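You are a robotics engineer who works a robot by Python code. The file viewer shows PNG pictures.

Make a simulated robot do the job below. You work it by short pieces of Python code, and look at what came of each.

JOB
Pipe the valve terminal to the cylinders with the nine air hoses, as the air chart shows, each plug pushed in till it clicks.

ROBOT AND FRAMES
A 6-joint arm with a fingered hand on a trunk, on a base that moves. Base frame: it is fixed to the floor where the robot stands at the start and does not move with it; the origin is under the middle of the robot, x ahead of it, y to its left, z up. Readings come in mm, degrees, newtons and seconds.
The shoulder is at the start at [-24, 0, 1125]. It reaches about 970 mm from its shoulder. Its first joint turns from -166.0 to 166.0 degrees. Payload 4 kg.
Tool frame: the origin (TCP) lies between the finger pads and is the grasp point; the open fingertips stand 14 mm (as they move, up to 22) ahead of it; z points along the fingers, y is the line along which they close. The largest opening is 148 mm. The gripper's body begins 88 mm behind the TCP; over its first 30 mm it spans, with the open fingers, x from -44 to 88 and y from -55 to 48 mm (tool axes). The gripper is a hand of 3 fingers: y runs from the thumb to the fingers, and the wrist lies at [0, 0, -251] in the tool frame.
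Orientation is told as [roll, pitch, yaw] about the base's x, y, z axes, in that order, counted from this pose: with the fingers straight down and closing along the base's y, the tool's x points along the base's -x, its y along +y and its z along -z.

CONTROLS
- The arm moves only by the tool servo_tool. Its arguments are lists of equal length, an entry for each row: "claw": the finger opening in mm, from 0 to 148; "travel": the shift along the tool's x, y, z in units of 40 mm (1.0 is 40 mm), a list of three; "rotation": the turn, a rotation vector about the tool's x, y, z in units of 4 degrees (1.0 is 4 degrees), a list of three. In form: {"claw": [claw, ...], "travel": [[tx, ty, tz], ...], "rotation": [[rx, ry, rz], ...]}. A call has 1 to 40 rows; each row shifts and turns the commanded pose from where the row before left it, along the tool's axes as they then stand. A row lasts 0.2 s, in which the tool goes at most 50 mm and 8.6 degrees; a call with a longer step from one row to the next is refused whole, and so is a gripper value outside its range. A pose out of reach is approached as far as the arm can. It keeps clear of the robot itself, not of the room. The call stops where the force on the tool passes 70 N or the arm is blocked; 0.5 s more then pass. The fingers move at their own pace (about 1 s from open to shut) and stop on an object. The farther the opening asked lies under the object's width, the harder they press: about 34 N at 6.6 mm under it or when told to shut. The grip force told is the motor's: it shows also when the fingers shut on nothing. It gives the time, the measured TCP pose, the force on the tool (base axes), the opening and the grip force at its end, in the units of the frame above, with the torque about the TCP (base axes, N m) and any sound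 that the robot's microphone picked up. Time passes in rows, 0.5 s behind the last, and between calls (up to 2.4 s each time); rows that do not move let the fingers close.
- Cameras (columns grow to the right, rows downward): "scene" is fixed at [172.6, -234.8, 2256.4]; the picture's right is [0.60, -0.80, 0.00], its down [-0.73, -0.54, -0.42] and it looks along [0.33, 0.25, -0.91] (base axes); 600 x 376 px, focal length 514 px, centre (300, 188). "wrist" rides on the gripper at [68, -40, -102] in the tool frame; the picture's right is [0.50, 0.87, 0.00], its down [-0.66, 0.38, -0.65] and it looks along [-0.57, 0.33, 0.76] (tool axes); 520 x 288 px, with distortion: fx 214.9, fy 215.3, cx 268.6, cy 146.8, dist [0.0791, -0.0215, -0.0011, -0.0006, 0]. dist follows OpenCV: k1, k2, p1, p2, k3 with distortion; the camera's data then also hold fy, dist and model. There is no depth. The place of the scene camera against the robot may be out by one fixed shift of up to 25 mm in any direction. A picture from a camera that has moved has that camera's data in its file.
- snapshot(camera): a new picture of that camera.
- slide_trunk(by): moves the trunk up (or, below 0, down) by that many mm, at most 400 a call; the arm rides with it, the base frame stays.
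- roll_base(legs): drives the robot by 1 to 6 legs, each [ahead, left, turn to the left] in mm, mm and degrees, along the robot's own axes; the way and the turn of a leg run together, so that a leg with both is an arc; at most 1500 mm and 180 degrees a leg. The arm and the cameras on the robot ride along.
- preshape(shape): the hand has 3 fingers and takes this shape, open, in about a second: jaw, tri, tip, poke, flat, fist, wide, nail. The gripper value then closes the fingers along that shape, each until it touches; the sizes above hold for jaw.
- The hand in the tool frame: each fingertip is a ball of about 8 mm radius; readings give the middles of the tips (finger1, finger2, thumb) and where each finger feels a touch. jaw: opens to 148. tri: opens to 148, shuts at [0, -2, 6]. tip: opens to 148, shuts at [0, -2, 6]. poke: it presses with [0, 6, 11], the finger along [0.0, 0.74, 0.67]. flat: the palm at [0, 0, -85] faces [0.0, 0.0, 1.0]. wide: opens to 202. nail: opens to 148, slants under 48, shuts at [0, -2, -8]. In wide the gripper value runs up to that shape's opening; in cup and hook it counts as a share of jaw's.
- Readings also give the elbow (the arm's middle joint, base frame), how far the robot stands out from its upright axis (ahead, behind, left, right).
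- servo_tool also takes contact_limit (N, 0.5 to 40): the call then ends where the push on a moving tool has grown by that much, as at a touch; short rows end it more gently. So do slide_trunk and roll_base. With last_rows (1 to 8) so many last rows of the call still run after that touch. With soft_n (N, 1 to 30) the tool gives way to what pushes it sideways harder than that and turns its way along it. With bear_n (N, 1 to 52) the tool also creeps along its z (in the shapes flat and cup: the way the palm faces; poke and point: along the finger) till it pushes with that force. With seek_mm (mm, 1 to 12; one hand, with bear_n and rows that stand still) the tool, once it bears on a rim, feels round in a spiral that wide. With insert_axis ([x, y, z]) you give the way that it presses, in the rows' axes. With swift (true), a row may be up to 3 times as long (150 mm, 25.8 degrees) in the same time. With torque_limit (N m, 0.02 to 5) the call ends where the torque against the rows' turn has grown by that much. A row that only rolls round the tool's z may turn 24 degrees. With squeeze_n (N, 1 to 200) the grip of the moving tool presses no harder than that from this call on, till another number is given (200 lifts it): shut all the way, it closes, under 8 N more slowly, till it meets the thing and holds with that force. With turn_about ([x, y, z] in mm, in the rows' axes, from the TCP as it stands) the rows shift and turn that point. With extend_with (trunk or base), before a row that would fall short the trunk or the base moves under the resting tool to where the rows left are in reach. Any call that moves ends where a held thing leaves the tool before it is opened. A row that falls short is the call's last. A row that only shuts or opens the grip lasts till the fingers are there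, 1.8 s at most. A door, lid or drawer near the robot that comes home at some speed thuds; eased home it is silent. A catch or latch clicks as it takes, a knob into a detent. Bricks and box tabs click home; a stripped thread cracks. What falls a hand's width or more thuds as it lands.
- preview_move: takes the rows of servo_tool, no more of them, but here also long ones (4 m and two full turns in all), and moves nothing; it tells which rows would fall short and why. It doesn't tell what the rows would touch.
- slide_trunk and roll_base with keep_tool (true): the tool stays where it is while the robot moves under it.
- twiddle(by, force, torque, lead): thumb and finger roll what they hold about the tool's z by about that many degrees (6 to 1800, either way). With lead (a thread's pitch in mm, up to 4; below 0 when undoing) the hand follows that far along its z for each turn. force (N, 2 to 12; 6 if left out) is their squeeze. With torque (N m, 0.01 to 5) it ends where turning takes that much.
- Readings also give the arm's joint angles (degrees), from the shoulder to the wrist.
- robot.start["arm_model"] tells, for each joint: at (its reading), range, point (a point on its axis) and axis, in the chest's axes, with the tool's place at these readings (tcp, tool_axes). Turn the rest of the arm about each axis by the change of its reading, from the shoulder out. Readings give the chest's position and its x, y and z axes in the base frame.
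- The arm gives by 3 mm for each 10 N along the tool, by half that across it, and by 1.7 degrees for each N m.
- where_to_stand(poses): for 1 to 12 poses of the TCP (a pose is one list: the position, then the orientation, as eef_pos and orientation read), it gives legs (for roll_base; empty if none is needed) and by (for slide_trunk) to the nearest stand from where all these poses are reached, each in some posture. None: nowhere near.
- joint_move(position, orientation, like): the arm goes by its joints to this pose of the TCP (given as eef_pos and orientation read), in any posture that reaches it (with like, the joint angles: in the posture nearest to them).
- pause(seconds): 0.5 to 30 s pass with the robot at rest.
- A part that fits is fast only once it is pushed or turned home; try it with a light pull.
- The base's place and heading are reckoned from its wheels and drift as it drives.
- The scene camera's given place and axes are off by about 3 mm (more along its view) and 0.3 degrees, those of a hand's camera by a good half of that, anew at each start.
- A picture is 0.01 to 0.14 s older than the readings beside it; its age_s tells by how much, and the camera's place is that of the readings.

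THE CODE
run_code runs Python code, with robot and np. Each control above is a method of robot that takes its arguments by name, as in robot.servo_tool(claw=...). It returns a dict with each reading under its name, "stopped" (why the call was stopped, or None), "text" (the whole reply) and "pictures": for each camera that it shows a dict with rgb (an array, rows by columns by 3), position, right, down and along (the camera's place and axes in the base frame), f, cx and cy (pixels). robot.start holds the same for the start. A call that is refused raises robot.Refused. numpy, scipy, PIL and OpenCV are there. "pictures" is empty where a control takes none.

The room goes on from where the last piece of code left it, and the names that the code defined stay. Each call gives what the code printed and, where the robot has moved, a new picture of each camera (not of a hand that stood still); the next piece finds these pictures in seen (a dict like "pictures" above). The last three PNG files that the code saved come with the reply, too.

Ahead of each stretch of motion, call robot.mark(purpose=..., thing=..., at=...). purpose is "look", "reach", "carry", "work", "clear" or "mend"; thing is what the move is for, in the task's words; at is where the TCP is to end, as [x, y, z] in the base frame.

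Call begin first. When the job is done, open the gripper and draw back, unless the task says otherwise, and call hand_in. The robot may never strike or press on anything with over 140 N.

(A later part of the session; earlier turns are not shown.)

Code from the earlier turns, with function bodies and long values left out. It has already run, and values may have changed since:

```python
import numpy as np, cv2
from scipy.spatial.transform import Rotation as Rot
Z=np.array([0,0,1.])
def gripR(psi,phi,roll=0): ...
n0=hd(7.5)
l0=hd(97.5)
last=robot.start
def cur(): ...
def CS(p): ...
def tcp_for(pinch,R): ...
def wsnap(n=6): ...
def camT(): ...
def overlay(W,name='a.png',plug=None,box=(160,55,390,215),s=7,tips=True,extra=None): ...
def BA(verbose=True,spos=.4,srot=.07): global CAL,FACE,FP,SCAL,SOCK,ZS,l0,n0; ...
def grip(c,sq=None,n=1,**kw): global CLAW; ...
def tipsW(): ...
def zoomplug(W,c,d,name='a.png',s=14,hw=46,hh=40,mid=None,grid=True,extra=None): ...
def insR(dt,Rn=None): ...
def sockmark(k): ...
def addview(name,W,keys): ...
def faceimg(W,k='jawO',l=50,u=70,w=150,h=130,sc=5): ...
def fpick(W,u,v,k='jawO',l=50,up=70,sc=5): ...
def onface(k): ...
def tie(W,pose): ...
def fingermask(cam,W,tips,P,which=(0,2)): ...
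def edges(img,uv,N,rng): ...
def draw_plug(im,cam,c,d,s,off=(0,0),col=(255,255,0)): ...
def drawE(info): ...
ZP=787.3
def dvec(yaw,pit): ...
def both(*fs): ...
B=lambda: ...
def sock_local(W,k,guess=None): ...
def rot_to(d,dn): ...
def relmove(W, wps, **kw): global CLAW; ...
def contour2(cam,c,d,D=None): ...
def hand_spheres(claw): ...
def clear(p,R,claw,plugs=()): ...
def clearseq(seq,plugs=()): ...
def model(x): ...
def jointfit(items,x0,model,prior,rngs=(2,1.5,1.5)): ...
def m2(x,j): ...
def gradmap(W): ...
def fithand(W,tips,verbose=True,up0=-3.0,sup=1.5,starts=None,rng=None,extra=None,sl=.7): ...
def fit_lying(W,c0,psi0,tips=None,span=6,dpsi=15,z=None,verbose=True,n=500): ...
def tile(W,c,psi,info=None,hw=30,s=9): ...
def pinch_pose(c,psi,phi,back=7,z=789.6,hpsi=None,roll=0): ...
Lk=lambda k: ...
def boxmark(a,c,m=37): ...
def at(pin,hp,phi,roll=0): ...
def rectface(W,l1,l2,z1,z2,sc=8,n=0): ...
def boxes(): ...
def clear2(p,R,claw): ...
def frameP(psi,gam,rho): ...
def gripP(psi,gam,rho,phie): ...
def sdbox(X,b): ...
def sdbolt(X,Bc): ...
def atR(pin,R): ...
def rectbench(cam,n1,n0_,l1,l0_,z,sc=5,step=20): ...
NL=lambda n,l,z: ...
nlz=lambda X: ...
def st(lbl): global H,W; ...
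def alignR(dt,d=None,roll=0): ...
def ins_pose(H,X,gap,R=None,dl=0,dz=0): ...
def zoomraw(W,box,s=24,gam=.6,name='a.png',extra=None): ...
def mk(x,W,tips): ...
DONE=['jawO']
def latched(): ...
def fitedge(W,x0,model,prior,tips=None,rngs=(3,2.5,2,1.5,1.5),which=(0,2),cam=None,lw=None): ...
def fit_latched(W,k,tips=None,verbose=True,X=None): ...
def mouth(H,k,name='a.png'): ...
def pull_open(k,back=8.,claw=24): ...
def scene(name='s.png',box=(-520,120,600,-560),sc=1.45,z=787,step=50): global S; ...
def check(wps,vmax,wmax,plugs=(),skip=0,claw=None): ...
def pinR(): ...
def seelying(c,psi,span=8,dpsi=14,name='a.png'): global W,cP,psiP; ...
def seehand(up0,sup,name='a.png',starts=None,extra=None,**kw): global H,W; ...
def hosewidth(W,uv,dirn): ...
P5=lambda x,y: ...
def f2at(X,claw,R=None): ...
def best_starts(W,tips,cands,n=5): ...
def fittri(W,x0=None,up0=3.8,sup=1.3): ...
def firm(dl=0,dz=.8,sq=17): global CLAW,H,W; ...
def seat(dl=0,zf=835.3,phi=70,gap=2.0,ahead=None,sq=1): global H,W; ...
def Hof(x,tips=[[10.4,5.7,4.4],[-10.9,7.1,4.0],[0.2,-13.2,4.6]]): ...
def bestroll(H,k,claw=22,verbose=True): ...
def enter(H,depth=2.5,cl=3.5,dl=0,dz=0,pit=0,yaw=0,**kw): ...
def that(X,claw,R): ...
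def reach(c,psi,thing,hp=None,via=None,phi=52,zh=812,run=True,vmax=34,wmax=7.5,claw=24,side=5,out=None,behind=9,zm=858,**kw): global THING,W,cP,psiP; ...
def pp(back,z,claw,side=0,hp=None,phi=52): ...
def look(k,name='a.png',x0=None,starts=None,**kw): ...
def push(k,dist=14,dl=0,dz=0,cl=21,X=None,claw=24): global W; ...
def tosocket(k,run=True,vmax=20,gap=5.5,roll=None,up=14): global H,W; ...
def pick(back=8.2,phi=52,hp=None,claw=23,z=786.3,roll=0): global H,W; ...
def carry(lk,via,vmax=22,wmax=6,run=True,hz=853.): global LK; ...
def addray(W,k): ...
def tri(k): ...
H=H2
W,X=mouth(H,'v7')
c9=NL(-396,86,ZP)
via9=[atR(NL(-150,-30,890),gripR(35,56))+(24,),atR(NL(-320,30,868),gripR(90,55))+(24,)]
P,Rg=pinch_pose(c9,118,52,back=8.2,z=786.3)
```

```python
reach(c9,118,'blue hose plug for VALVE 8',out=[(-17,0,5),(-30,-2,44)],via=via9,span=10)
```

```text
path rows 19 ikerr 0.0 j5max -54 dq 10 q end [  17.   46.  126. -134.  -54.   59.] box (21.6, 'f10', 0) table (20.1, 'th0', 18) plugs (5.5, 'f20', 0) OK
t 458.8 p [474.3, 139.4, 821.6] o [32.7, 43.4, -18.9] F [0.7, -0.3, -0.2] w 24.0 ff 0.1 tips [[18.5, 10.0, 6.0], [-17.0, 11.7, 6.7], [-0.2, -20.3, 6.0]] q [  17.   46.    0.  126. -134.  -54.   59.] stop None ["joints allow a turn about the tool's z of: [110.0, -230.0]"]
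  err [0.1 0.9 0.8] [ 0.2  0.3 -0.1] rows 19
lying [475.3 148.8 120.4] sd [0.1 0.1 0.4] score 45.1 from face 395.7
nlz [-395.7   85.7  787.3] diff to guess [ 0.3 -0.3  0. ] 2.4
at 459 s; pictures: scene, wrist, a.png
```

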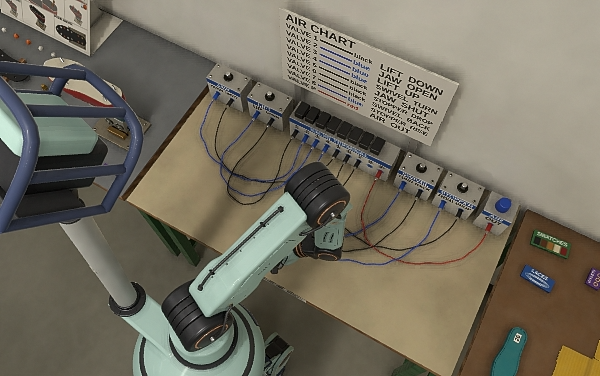

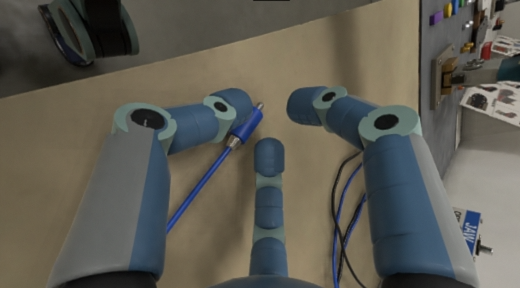

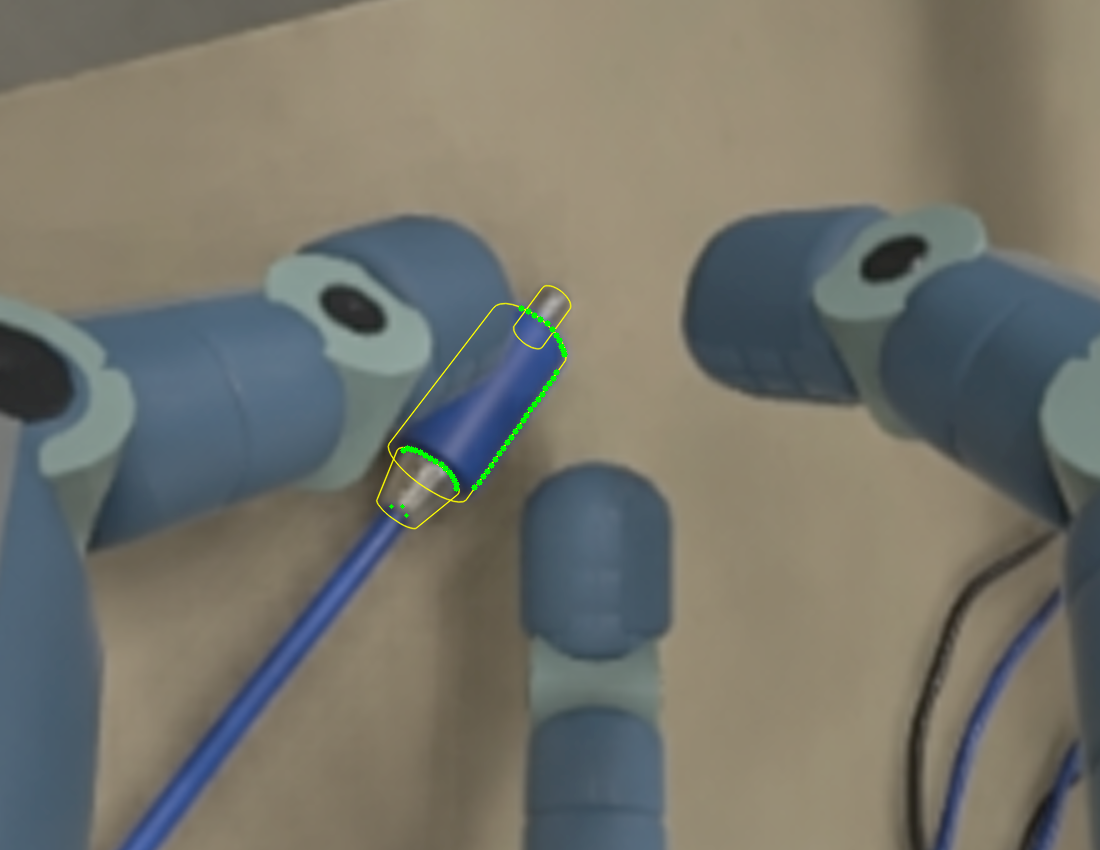

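```python
pick(back=8.2)
```

```text
box (np.float64(259.8), 'wrist') plugs (np.float64(243.8), 'wrist')
t 460.3 p [478.0, 142.1, 797.9] o [32.7, 43.1, -16.5] F [-2.3, -0.9, 10.6] w 23.2 ff 0.0 tips [[17.0, 9.5, 6.5], [-15.6, 11.8, 6.1], [0.1, -17.3, 4.7]] q [  15.   50.    0.  123. -135.  -53.   58.] stop None ['touch: [-, [-23.7, 9.7, 11.7], [-4.0, -17.8, 13.6]]', "joints allow a turn about the tool's z of: [110.0, -230.0]"]
t 461.0 p [478.9, 141.6, 797.0] o [32.5, 42.9, -16.4] F [-2.0, -0.5, 4.4] w 20.0 ff 4.1 tips [[10.1, 5.5, 3.3], [-12.7, 8.8, 4.6], [0.6, -13.7, 4.3]] q [  15.   50.    0.  123. -134.  -53.   58.] stop None ['mean force: [-2.13, -0.88, 6.49]', 'touch: [-, [-11.0, 3.2, 5.0], [-4.0, -13.0, 10.1]]', "joints allow a turn about the tool's z of: [110.0, -230.0]"]
hand fit [ahead,left,up,yaw,pitch] [ 7.3  0.2 -2.5  0.3  2.2] sd [0.5 0.5 0.7 0.8 0.8] score 28.1
  plug [-396.    84.6  787.2] yaw,pitch [113.4  -0.9] nose [-404.4  104.2  786.8] pair  [-380.    83.2  789. ] [-404.    72.9  789.4]
crop off (219, 75) scale 7
at 461 s; pictures: scene, wrist, a.png
```

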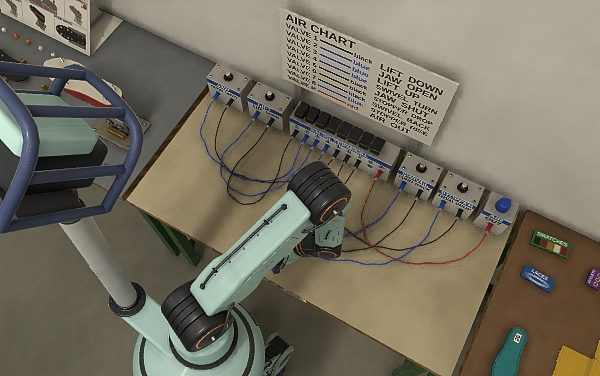

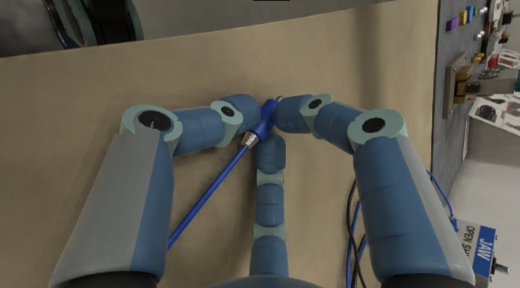

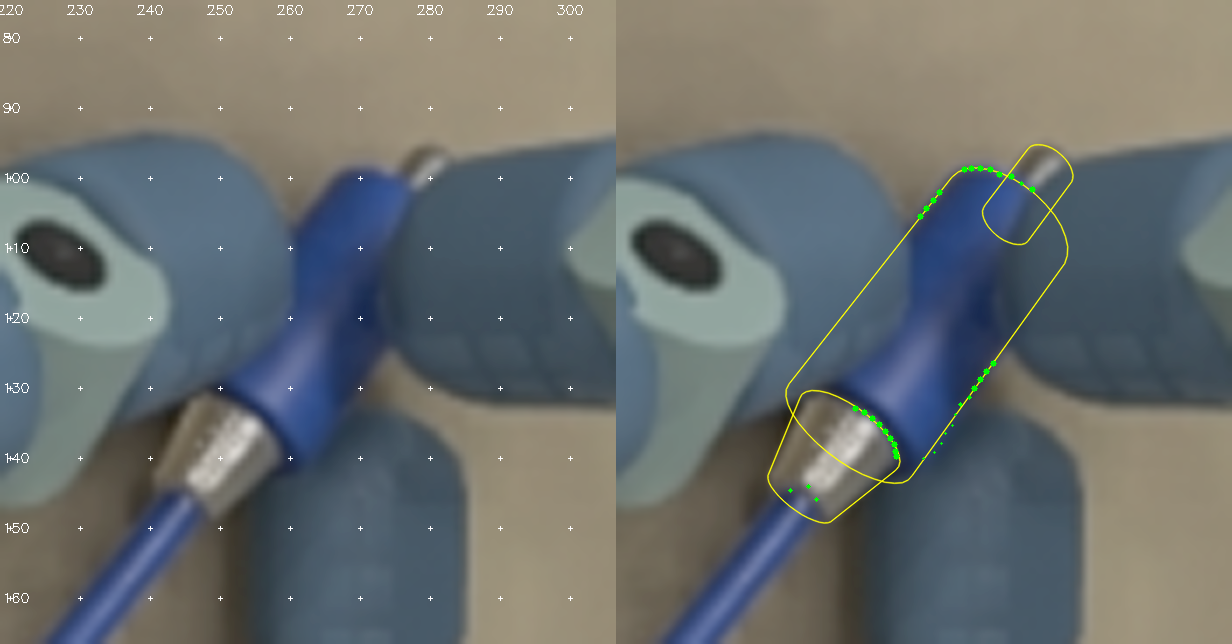

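```python
via=[atR(NL(-370,88,840),gripR(111,53)),atR(NL(-225,55,866),gripR(66,56)),atR(NL(-72,-22,866),gripR(20,60))]
print(carry('v7',via))
```

```text
path rows 22 ikerr 0.0 j5max -54 dq 8 q end [  6.  46. 118. -15. -54.  63.] box (16.3, 'f10', 21) table (10.4, 'th0', 0) plugs (12.0, 'f20', 21) OK
t 465.8 p [847.3, 63.9, 861.1] o [43.2, 50.3, -121.3] F [0.1, 0.2, -0.2] w 17.0 ff 2.6 tips [[9.0, 5.1, 4.1], [-12.3, 8.4, 5.6], [-0.2, -13.6, 4.9]] q [  6.  46.   0. 118. -16. -55.  64.] stop None ['touch: [-, [-11.3, 1.5, 6.4], [-3.8, -8.6, 6.3]]', "joints allow a turn about the tool's z of: [110.0, -230.0]"]
  err [-0.9  0.3 -0.6] [ 0.4 -0.2 -0.2] rows 22
hand fit [ahead,left,up,yaw,pitch] [ 7.1  0.2 -2.4  3.6  4.5] sd [0.5 0.5 0.8 0.9 0.9] score 26.9
  plug [-29.1 -46.8 852.2] yaw,pitch [ 4.  11.7] nose [ -8.3 -45.3 856.5] pair  [-35.8 -60.2 852.7] [-36.8 -35.1 852.7]
crop off (219, 74) scale 7
True
at 466 s; pictures: scene, wrist, a.png
```

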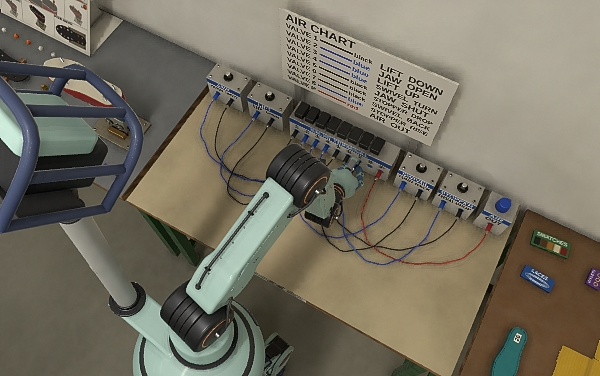

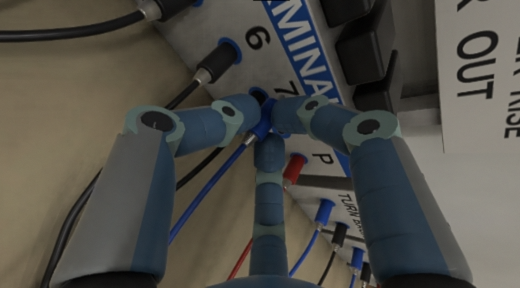

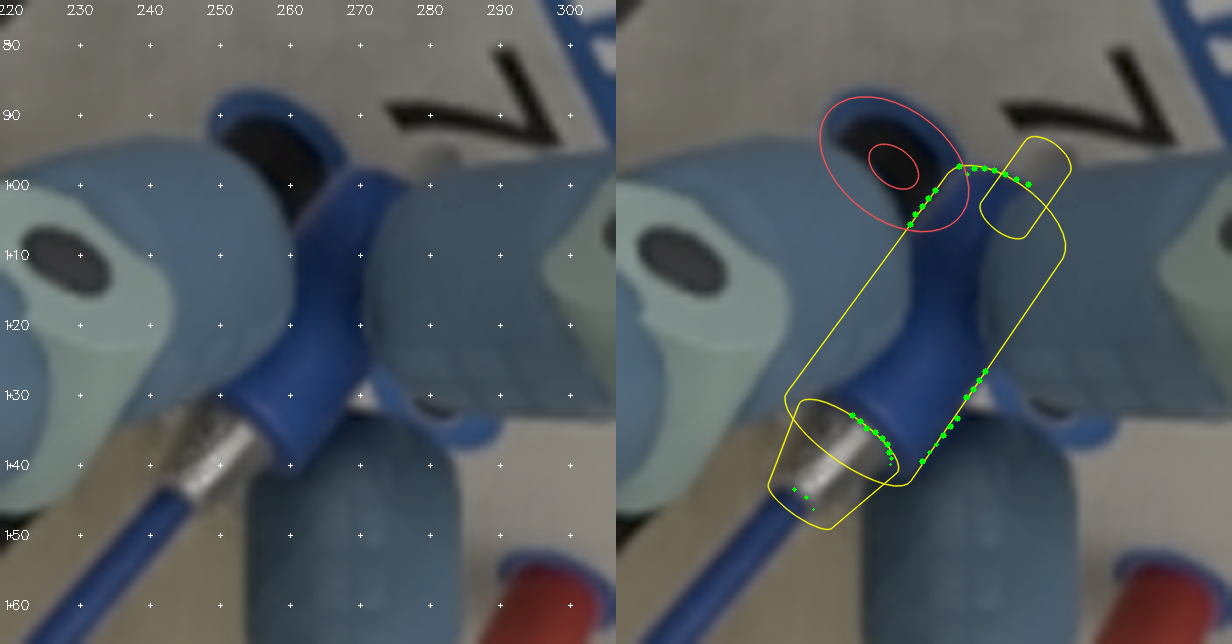

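```python
pz=seat(dl=0,ahead=7.4,zf=835.6)
```

```text
t 467.6 p [851.8, 64.5, 845.3] o [53.8, 54.1, -114.7] F [0.9, 0.4, 0.2] w 16.4 ff 0.7 tips [[11.5, 7.7, 4.5], [-14.1, 9.0, 6.1], [0.8, -15.5, 4.6]] q [  5.  53.   0. 117. -11. -67.  61.] stop None ['touch: [[6.5, 3.9, 10.4], [-9.7, 2.4, 4.1], [-2.2, -8.1, 3.1]]', "joints allow a turn about the tool's z of: [110.0, -230.0]"]
hand fit [ahead,left,up,yaw,pitch] [6.5 0.2 4.4 7.  4. ] sd [0.4 0.4 0.6 0.8 1. ] score 24.1
  plug [-26.7 -46.7 842.4] yaw,pitch [ 6.1 18.6] nose [ -6.6 -44.5 849.2] pair  [-30.6 -61.8 836. ] [-31.1 -33.1 837. ]
crop off (224, 75) scale 7
pair height 836.5
at 468 s; pictures: scene, wrist, a.png
```

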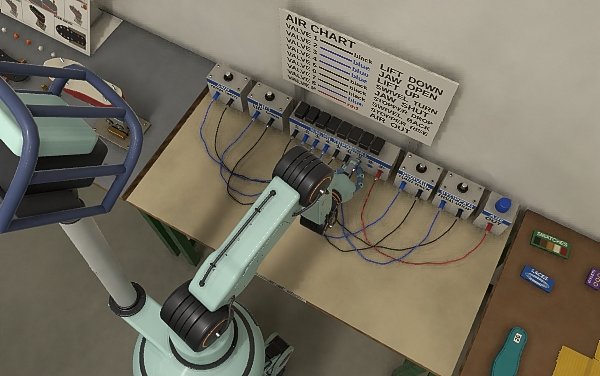

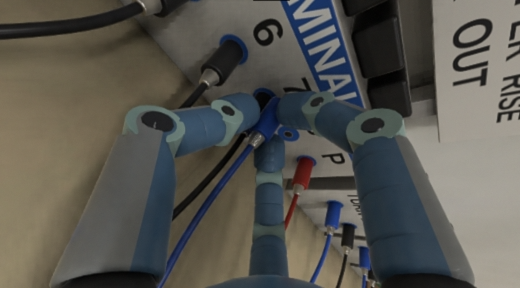

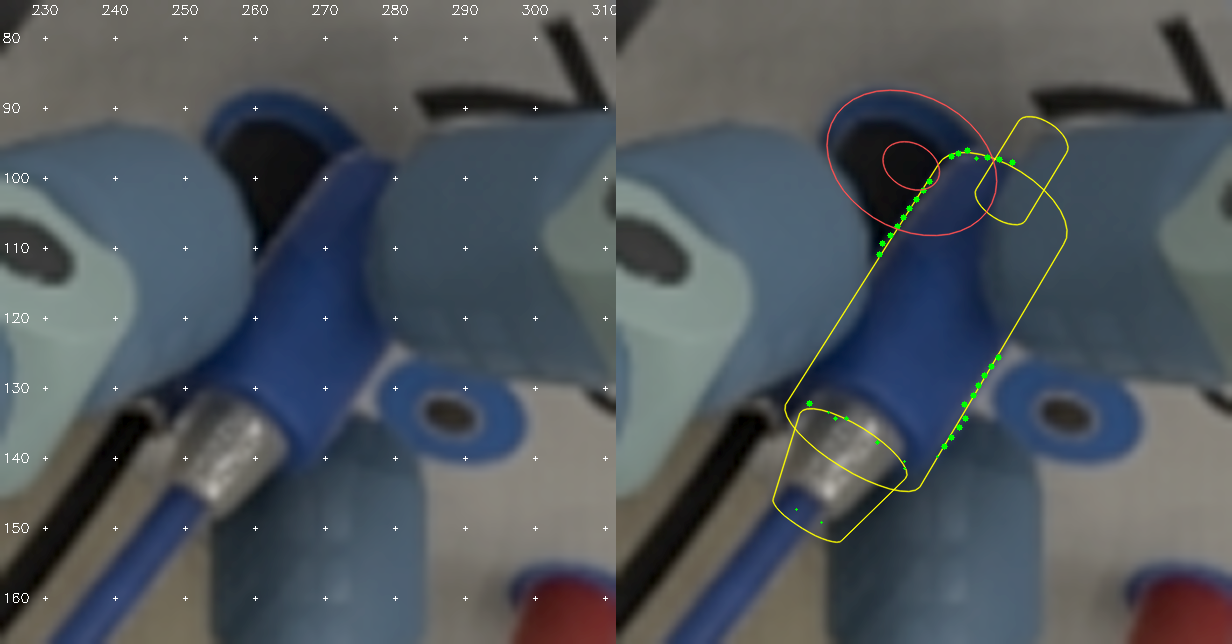

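```python
firm(dz=0)
print(H['x'])
```

```text
t 468.5 p [851.9, 64.5, 845.3] o [53.8, 54.1, -114.7] F [-0.7, 0.0, -0.3] w 15.3 ff 11.7 tips [[9.8, 5.4, 3.7], [-11.0, 8.5, 5.4], [0.3, -13.0, 4.9]] q [  5.  53.   0. 117. -11. -67.  61.] stop None ['mean force: [0.16, 0.22, 0.74]', 'touch: [[5.8, 4.3, 9.2], [-8.4, 3.8, 4.5], [-2.1, -7.8, 3.6]]', "joints allow a turn about the tool's z of: [110.0, -230.0]"]
hand fit [ahead,left,up,yaw,pitch] [ 6.2  0.5  3.   3.6 -9.9] sd [0.8 0.6 0.7 0.7 0.7] score 24.2
crop off (224, 74) scale 7
[ 6.2  0.5  3.   3.6 -9.9]
at 469 s; pictures: scene, wrist, b.png
```

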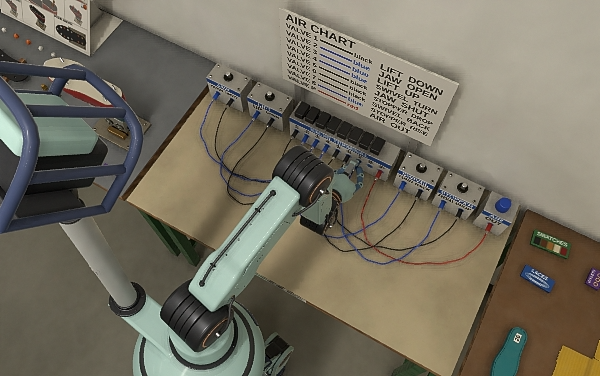

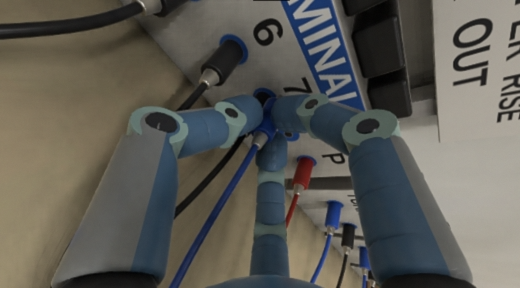

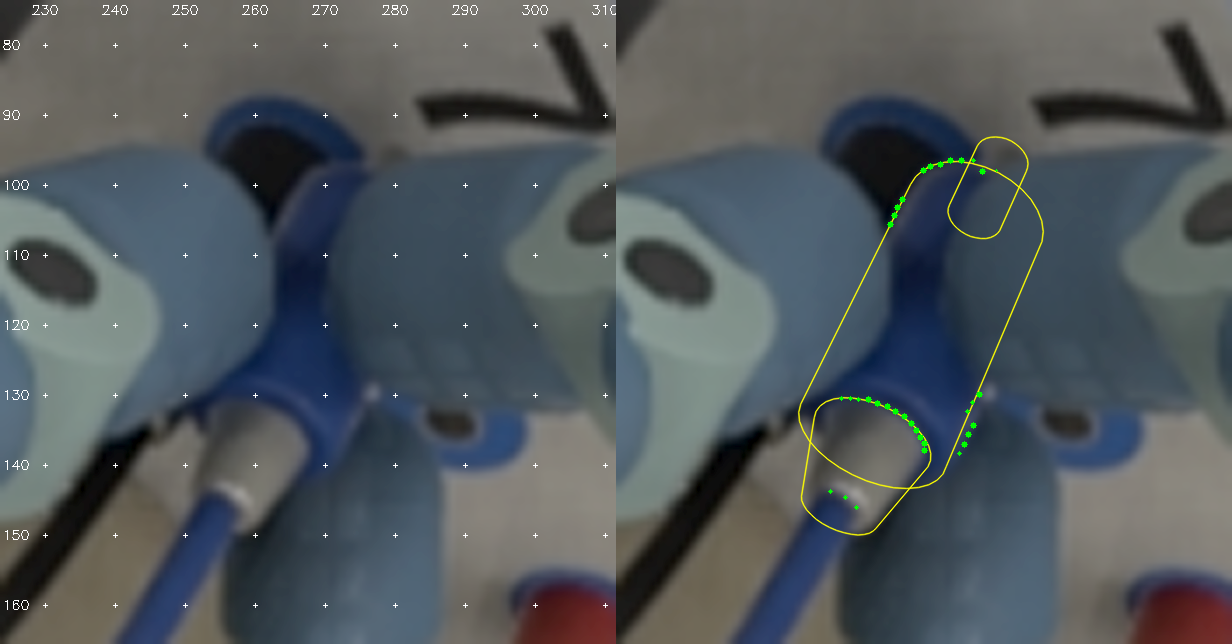

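```python
H2=Hof(H['x']+np.array([0,0,0,-2.4,-.5]),last['fingertips'])
for roll in range(-50,31,4):
    R=alignR(H2['dt'],roll=roll); P,_=ins_pose(H2,SOCK['v8'],-8.5,R)
    o=[]
    for cw in (13,21):
        c=clear(P,R,cw,latched()); o.append((min((v[0],k,v[1]) for k,v in c.items() if k[0]=='p'),c['table'],c['box']))
    print(roll,[ (float(a[0][0]),a[0][1],a[0][2]) for a in o],'table',o[1][1],'box',o[0][2])
print(tosocket('v8',roll=-38,vmax=12,run=False))
```

```text
-50 [(6.2, 'p16', 'f11'), (6.5, 'p16', 'f11')] table (np.float64(2.9), 'th3') box (np.float64(1.2), 'f10')
-46 [(8.3, 'p16', 'f11'), (5.8, 'p10', 'f21')] table (np.float64(4.9), 'th3') box (np.float64(1.2), 'f10')
-42 [(7.6, 'p10', 'f21'), (4.7, 'p10', 'f21')] table (np.float64(7.2), 'th3') box (np.float64(1.2), 'f10')
-38 [(6.8, 'p10', 'f21'), (3.6, 'p10', 'f21')] table (np.float64(9.5), 'th3') box (np.float64(1.2), 'f10')
-34 [(6.0, 'p10', 'f21'), (2.6, 'p10', 'f21')] table (np.float64(12.0), 'th3') box (np.float64(1.2), 'f10')
-30 [(5.2, 'p10', 'f21'), (1.8, 'p10', 'f21')] table (np.float64(14.7), 'th3') box (np.float64(1.2), 'f10')
-26 [(4.5, 'p10', 'f21'), (1.1, 'p10', 'f21')] table (np.float64(17.4), 'th3') box (np.float64(1.2), 'f10')
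-22 [(3.8, 'p10', 'f21'), (0.6, 'p10', 'f21')] table (np.float64(20.3), 'th3') box (np.float64(1.2), 'f10')
-18 [(3.0, 'p10', 'f21'), (-0.0, 'p10', 'f21')] table (np.float64(23.2), 'th3') box (np.float64(1.2), 'f10')
-14 [(2.4, 'p10', 'f21'), (-0.5, 'p10', 'f21')] table (np.float64(26.2), 'th3') box (np.float64(1.2), 'f10')
-10 [(1.6, 'p16', 'th2'), (-0.8, 'p10', 'f21')] table (np.float64(29.2), 'th3') box (np.float64(1.2), 'f10')
-6 [(0.9, 'p16', 'th2'), (-0.8, 'p10', 'f21')] table (np.float64(32.1), 'th1') box (np.float64(1.2), 'f10')
-2 [(0.4, 'p16', 'th2'), (-1.5, 'p16', 'th1')] table (np.float64(33.4), 'th1') box (np.float64(1.2), 'f10')
2 [(0.2, 'p16', 'th1'), (-2.2, 'p16', 'th1')] table (np.float64(33.5), 'f21') box (np.float64(1.2), 'f10')
6 [(0.1, 'p16', 'th1'), (-2.6, 'p16', 'th1')] table (np.float64(32.2), 'f21') box (np.float64(1.2), 'f10')
10 [(0.3, 'p16', 'th1'), (-2.6, 'p16', 'th1')] table (np.float64(29.7), 'f23') box (np.float64(1.2), 'f10')
14 [(0.8, 'p16', 'th1'), (-2.3, 'p16', 'th1')] table (np.float64(26.8), 'f23') box (np.float64(1.2), 'f10')
18 [(1.4, 'p16', 'th1'), (-1.6, 'p16', 'th1')] table (np.float64(24.0), 'f23') box (np.float64(1.2), 'f10')
22 [(2.3, 'p16', 'th1'), (-0.7, 'p16', 'th1')] table (np.float64(21.3), 'f23') box (np.float64(1.2), 'f10')
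26 [(3.2, 'p16', 'th1'), (0.0, 'p16', 'th1')] table (np.float64(18.6), 'f23') box (np.float64(1.2), 'f10')
30 [(4.0, 'p16', 'th1'), (0.8, 'p16', 'th1')] table (np.float64(16.0), 'f23') box (np.float64(1.2), 'f10')
path rows 10 ikerr 0.0 j5max -66 dq 6 q end [  1.  56. 115.   8. -70.  19.] box (15.4, 'f10', 8) table (11.9, 'th3', 8) plugs (2.8, 'th0', 2) OK
True
at 469 s; pictures: none, as the robot has not moved
```

```python
print(tosocket('v8',roll=-38,vmax=12,up=15))
print(H['x'])
```

```text
path rows 10 ikerr 0.0 j5max -66 dq 6 q end [  1.  56. 115.   8. -70.  19.] box (15.4, 'f10', 8) table (11.9, 'th3', 8) plugs (3.6, 'th0', 2) OK
t 470.8 p [853.4, 30.8, 833.2] o [70.4, 18.5, -105.4] F [-0.1, -0.5, 0.5] w 14.4 ff 11.9 tips [[9.1, 4.0, 4.3], [-11.0, 8.5, 5.4], [0.3, -13.0, 4.9]] q [  1.  56.   0. 115.   8. -70.  20.] stop None ['touch: [[3.3, 3.1, 6.4], [-8.4, 3.3, 3.6], [-2.1, -8.1, 5.3]]', "joints allow a turn about the tool's z of: [150.0, -190.0]"]
  err [-0.9  0.4 -0.1] [0.  0.1 0.2] rows 10
hand fit [ahead,left,up,yaw,pitch] [  4.9   0.7   3.5   1.5 -12.7] sd [1.  0.8 0.8 0.8 0.7] score 24.4
crop off (233, 70) scale 9
socket local off [-0.9 -0.   0.2] 28 | nose - socket [-6.7  0.5 -0.8] yaw,pitch [-1.  -2.1]
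True
[  4.9   0.7   3.5   1.5 -12.7]
at 471 s; pictures: scene, wrist, a.png
```

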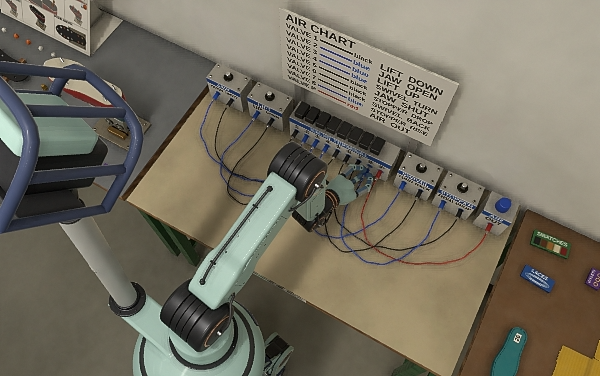

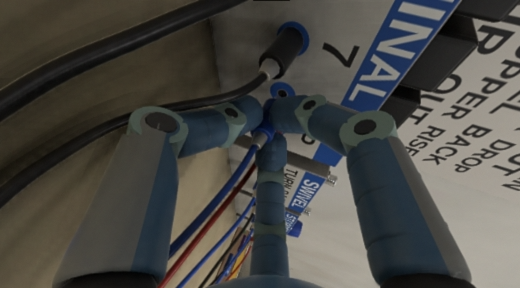

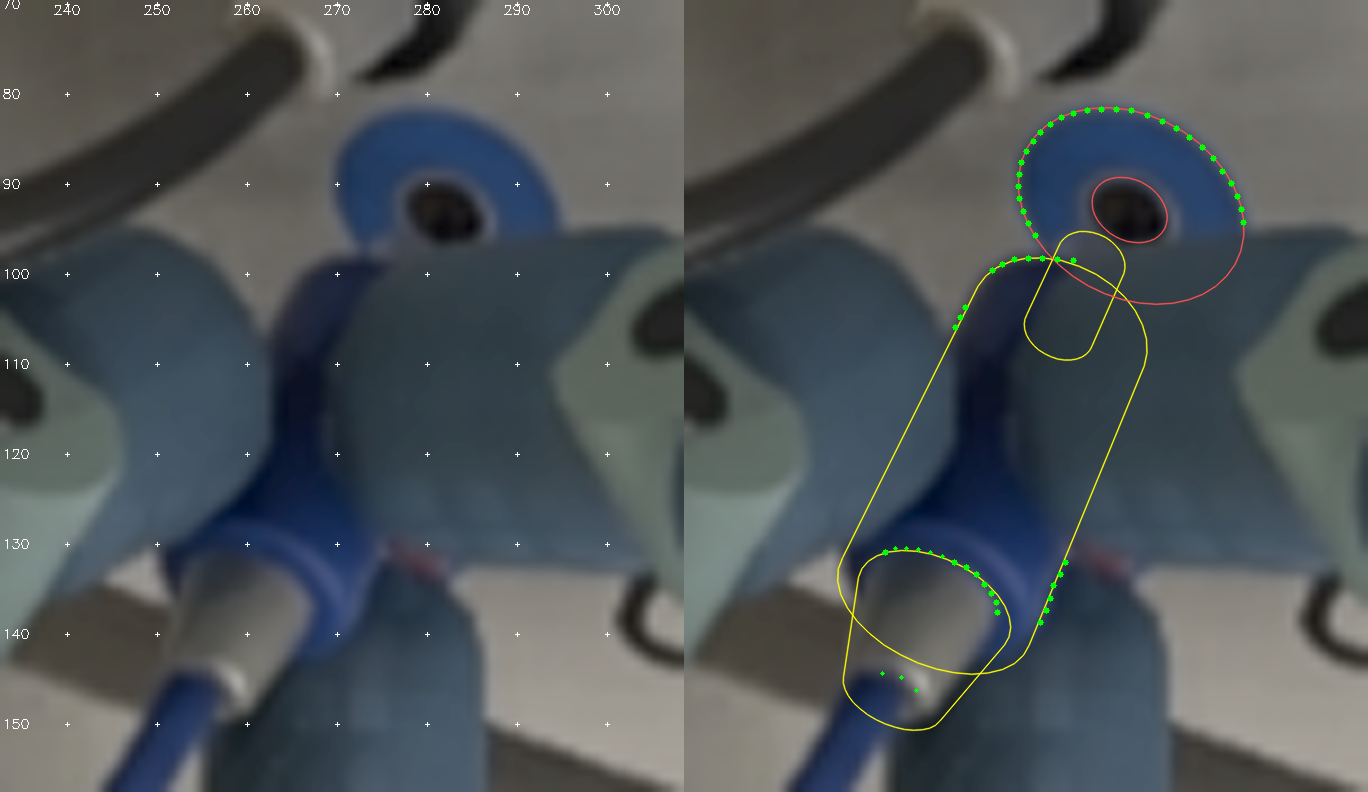

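```python
x=H['x'].copy()
for st in ([x],[x+[1.2,-.5,0,0,0]],[x+[1.2,0,.8,-1,-2]],[x+[.8,-.7,-.5,2,1]]):
    Hh=look('v8',starts=st)
H=look('v8',starts=[x,x+[1.2,-.5,0,0,0],x+[1.2,0,.8,-1,-2],x+[.8,-.7,-.5,2,1]])
```

```text
hand fit [ahead,left,up,yaw,pitch] [  4.9   0.7   3.5   1.6 -12.8] sd [1.  0.8 0.8 0.8 0.7] score 24.3
crop off (233, 70) scale 9
socket local off [-0.9 -0.   0.2] 28 | nose - socket [-6.7  0.5 -0.8] yaw,pitch [-1.  -2.2]
hand fit [ahead,left,up,yaw,pitch] [  4.9   0.6   3.5   1.6 -12.7] sd [1.  0.7 0.8 0.8 0.7] score 24.2
crop off (233, 70) scale 9
socket local off [-0.8 -0.   0.2] 28 | nose - socket [-6.7  0.5 -0.8] yaw,pitch [-1.  -2.1]
hand fit [ahead,left,up,yaw,pitch] [  6.9   0.2   3.1  -1.6 -17.6] sd [0.8 0.5 0.5 0.6 0.5] score 23.7
crop off (233, 70) scale 9
socket local off [-0.8 -0.   0.2] 28 | nose - socket [-4.8 -2.8 -1.9] yaw,pitch [-6.4 -4.1]
hand fit [ahead,left,up,yaw,pitch] [  4.9   0.7   3.5   1.5 -12.7] sd [1.  0.8 0.8 0.8 0.7] score 24.4
crop off (233, 70) scale 9
socket local off [-0.9  0.   0.2] 28 | nose - socket [-6.7  0.4 -0.8] yaw,pitch [-1.  -2.1]
hand fit [ahead,left,up,yaw,pitch] [  4.8   0.8   3.7   1.4 -12.7] sd [1.1 0.8 0.9 0.8 0.7] score 24.1
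crop off (233, 70) scale 9
socket local off [-0.9  0.   0.2] 28 | nose - socket [-6.8  0.5 -0.7] yaw,pitch [-1.1 -2. ]
at 471 s; pictures: a.png
```

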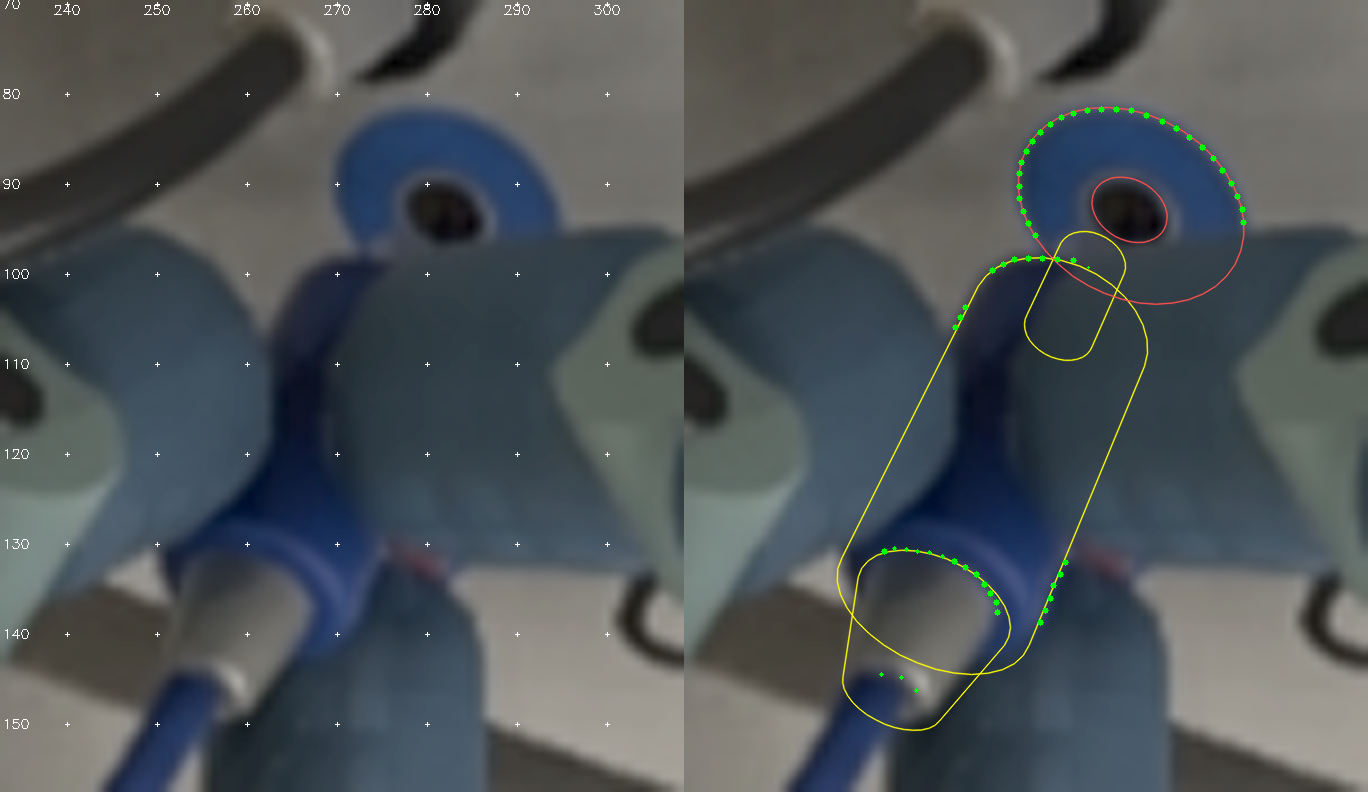

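```python
HA=H
HB=look('v8',starts=[x+[1.2,0,.8,-1,-2]],name='b.png')
W=wsnap(16)
zoomraw(W,(242,90,296,156),s=13,name='a.png',extra=lambda im,cam,s,off:draw_plug(im,cam,HA['c'],HA['d'],s,off))
zoomraw(W,(242,90,296,156),s=13,name='c.png',extra=lambda im,cam,s,off:draw_plug(im,cam,HB['c'],HB['d'],s,off))
```

```text
hand fit [ahead,left,up,yaw,pitch] [  6.9   0.2   3.1  -1.6 -17.5] sd [0.8 0.5 0.5 0.5 0.5] score 23.9
crop off (233, 70) scale 9
socket local off [-0.9  0.1  0.2] 28 | nose - socket [-4.6 -2.9 -1.9] yaw,pitch [-6.3 -4.1]
at 471 s; pictures: b.png, a.png, c.png
```

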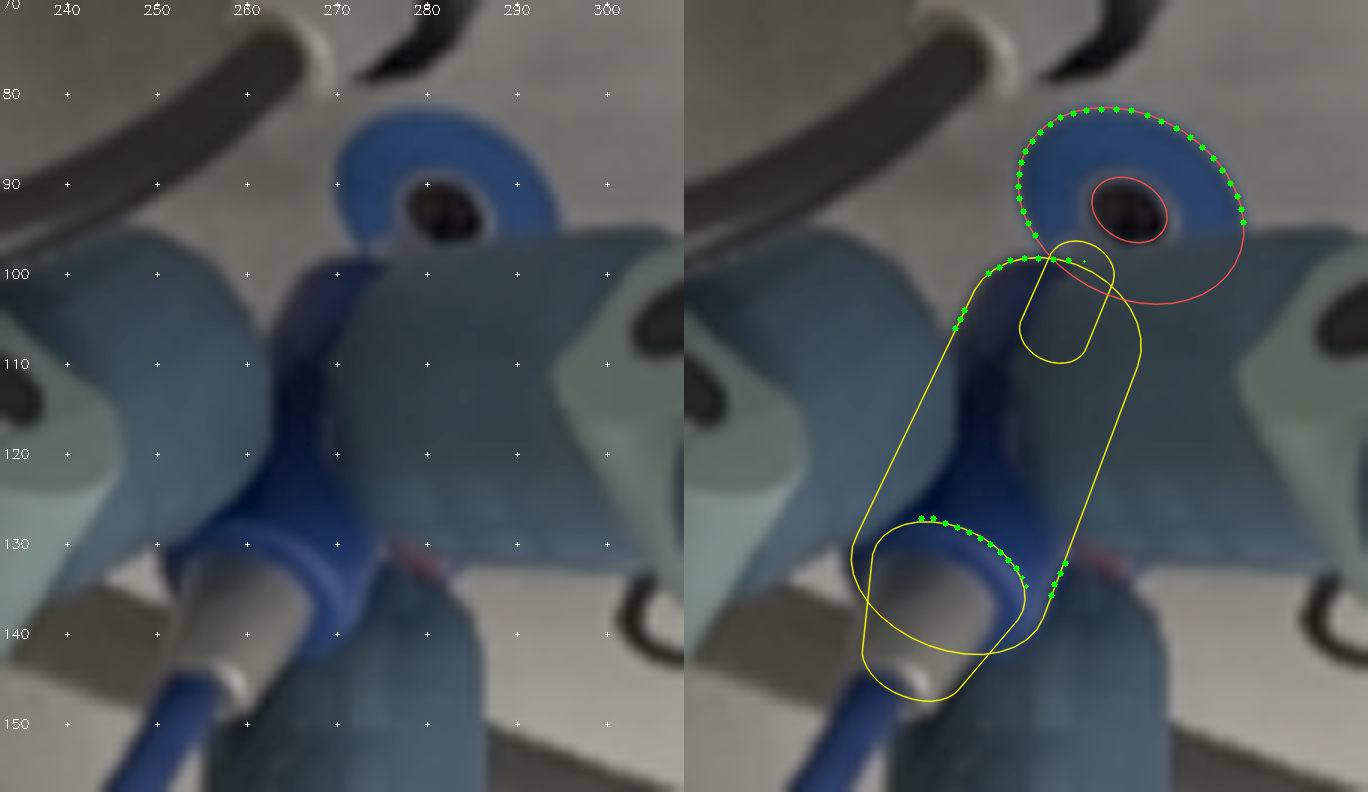

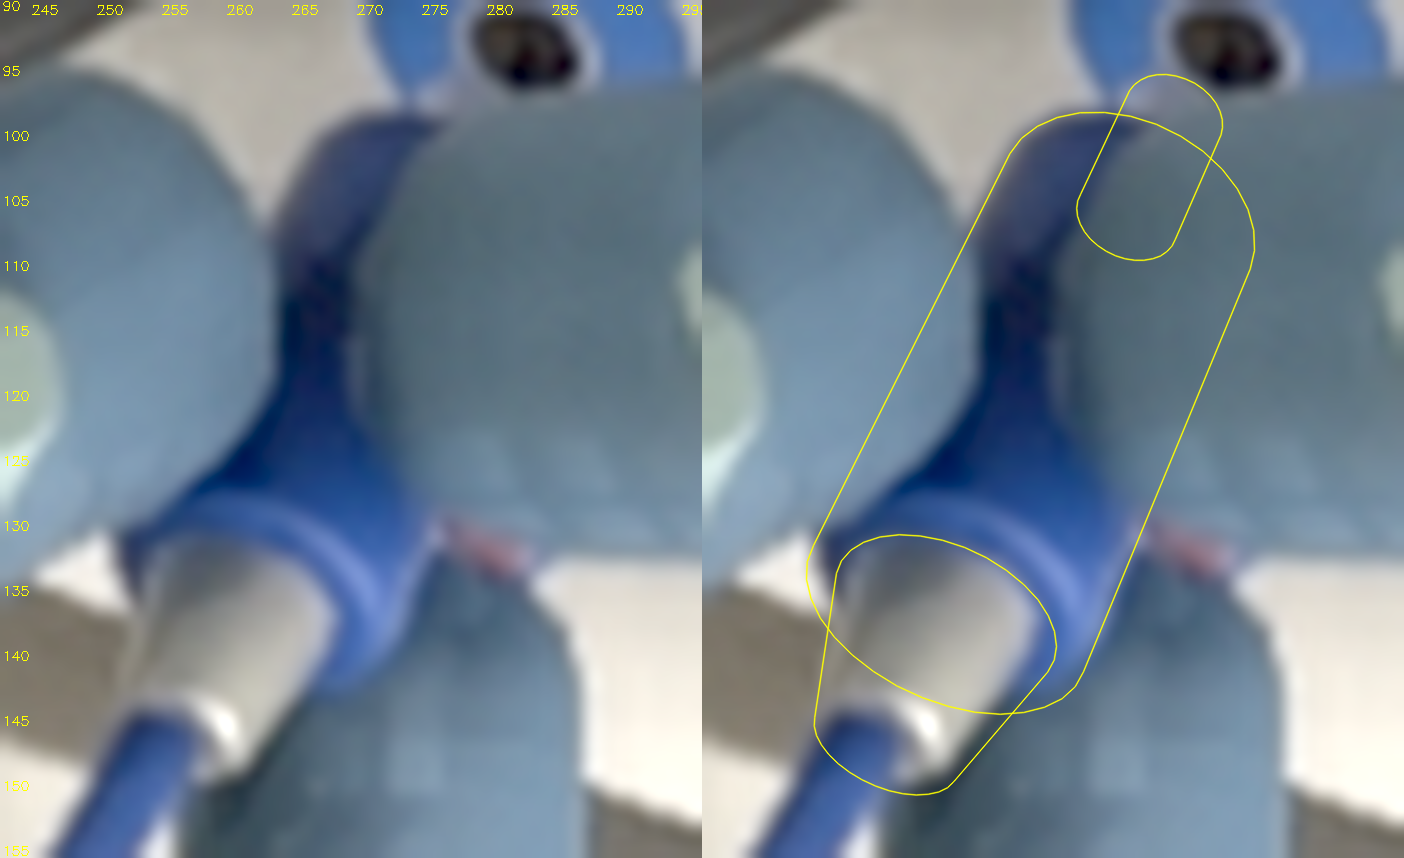

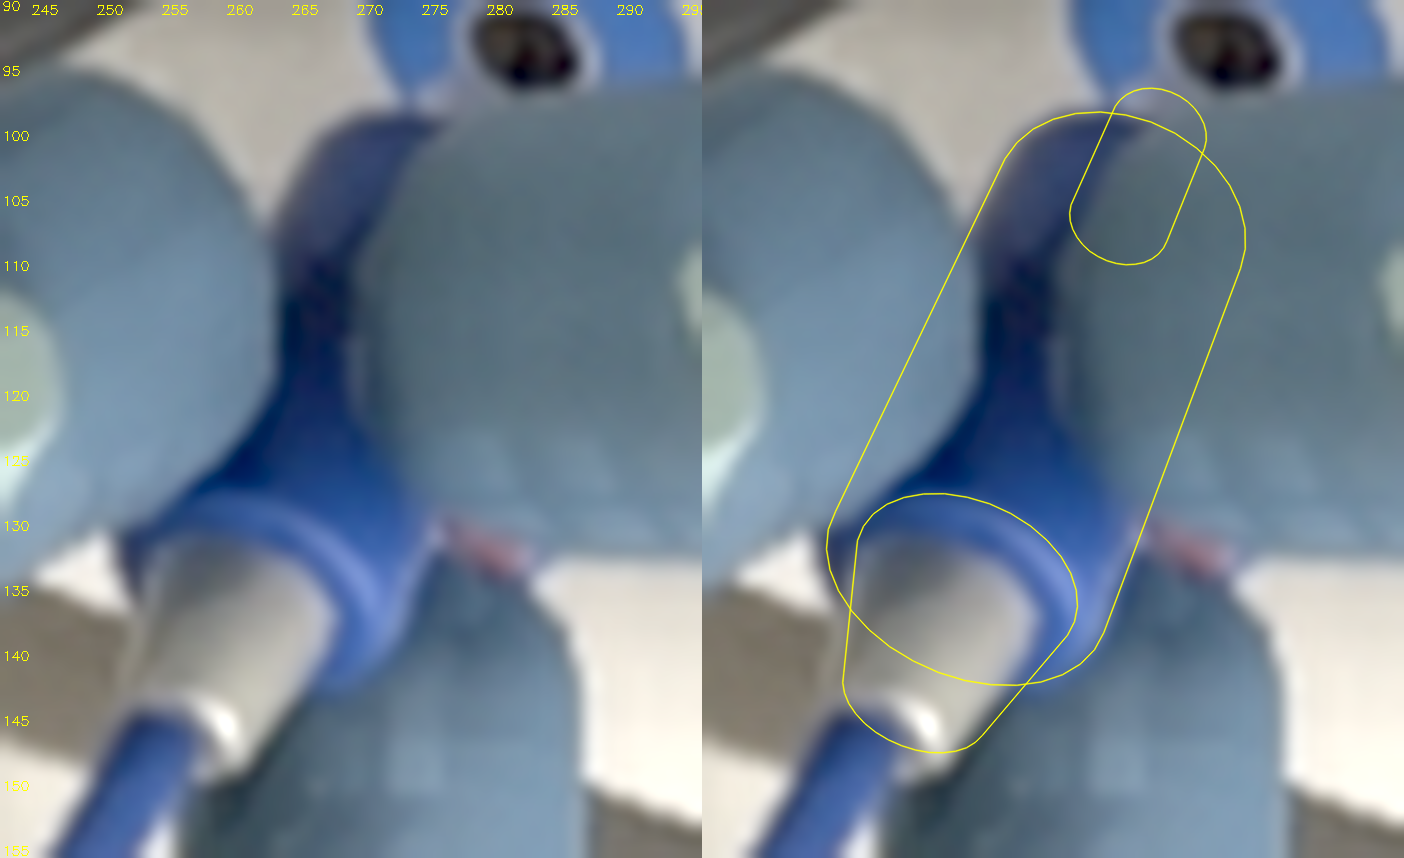

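```python
H=HA
p,R=H['W']['pose']
for pit in (-2,0,2,4):
  for yaw in (-3,0,3):
    dd=n0+Z*np.tan(np.radians(pit))+l0*np.tan(np.radians(yaw)); dd/=np.linalg.norm(dd)
    Rn=Rot.from_rotvec(np.cross(H['d'],dd)).as_matrix()@R
    P,_=ins_pose(H,H['X'],-8.5,Rn); c=clear(P,Rn,13,latched())
    print(pit,yaw,c['box'],c['table'],min(v for k,v in c.items() if k[0]=='p'))
```

```text
-2 -3 (np.float64(0.5), 'f10') (np.float64(12.5), 'th3') (np.float64(8.0), 'f21')
-2 0 (np.float64(1.0), 'f10') (np.float64(12.5), 'th3') (np.float64(6.2), 'f21')
-2 3 (np.float64(1.4), 'f10') (np.float64(12.6), 'th3') (np.float64(4.2), 'f21')
0 -3 (np.float64(0.9), 'f10') (np.float64(9.8), 'th3') (np.float64(7.6), 'f21')
0 0 (np.float64(1.4), 'f10') (np.float64(9.9), 'th3') (np.float64(5.7), 'f21')
0 3 (np.float64(1.8), 'f10') (np.float64(9.9), 'th3') (np.float64(3.7), 'f21')
2 -3 (np.float64(1.3), 'f10') (np.float64(7.2), 'th3') (np.float64(7.3), 'f21')
2 0 (np.float64(1.8), 'f10') (np.float64(7.2), 'th3') (np.float64(5.4), 'f21')
2 3 (np.float64(2.2), 'f10') (np.float64(7.2), 'th3') (np.float64(3.3), 'f21')
4 -3 (np.float64(1.7), 'f10') (np.float64(4.7), 'th3') (np.float64(7.1), 'f21')
4 0 (np.float64(2.2), 'f10') (np.float64(4.6), 'th3') (np.float64(5.1), 'f21')
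4 3 (np.float64(2.6), 'f10') (np.float64(4.6), 'th3') (np.float64(3.0), 'f21')
at 471 s; pictures: none, as the robot has not moved
```

```python
enter(H,pit=.5,dl=.4,dz=.1); W,X=mouth(H,'v8')
```

```text
t 472.2 p [859.0, 31.4, 832.7] o [73.1, 19.2, -103.5] F [-1.8, 1.3, 1.7] w 13.6 ff 15.2 tips [[9.1, 4.0, 4.3], [-10.0, 8.6, 5.1], [0.3, -13.0, 4.9]] q [  2.  58.   0. 114.   6. -73.  20.] stop stopped in row 4: the force on the tool changed by as much as was asked; the commanded pose now lies on the row's line, as far along as the tool got ['touch: [[5.3, 2.7, 9.4], [-7.0, 4.1, 4.2], [-2.7, -7.6, 5.0]]', "joints allow a turn about the tool's z of: [150.0, -190.0]", "stopped in row 4: the force on the tool changed by as much as was asked; the commanded pose now lies on the row's line, as far along as the tool got"]
nose-socket (grip assumed unchanged) [-1.4  0.   0. ] 23
at 472 s; pictures: scene, wrist, a.png
```

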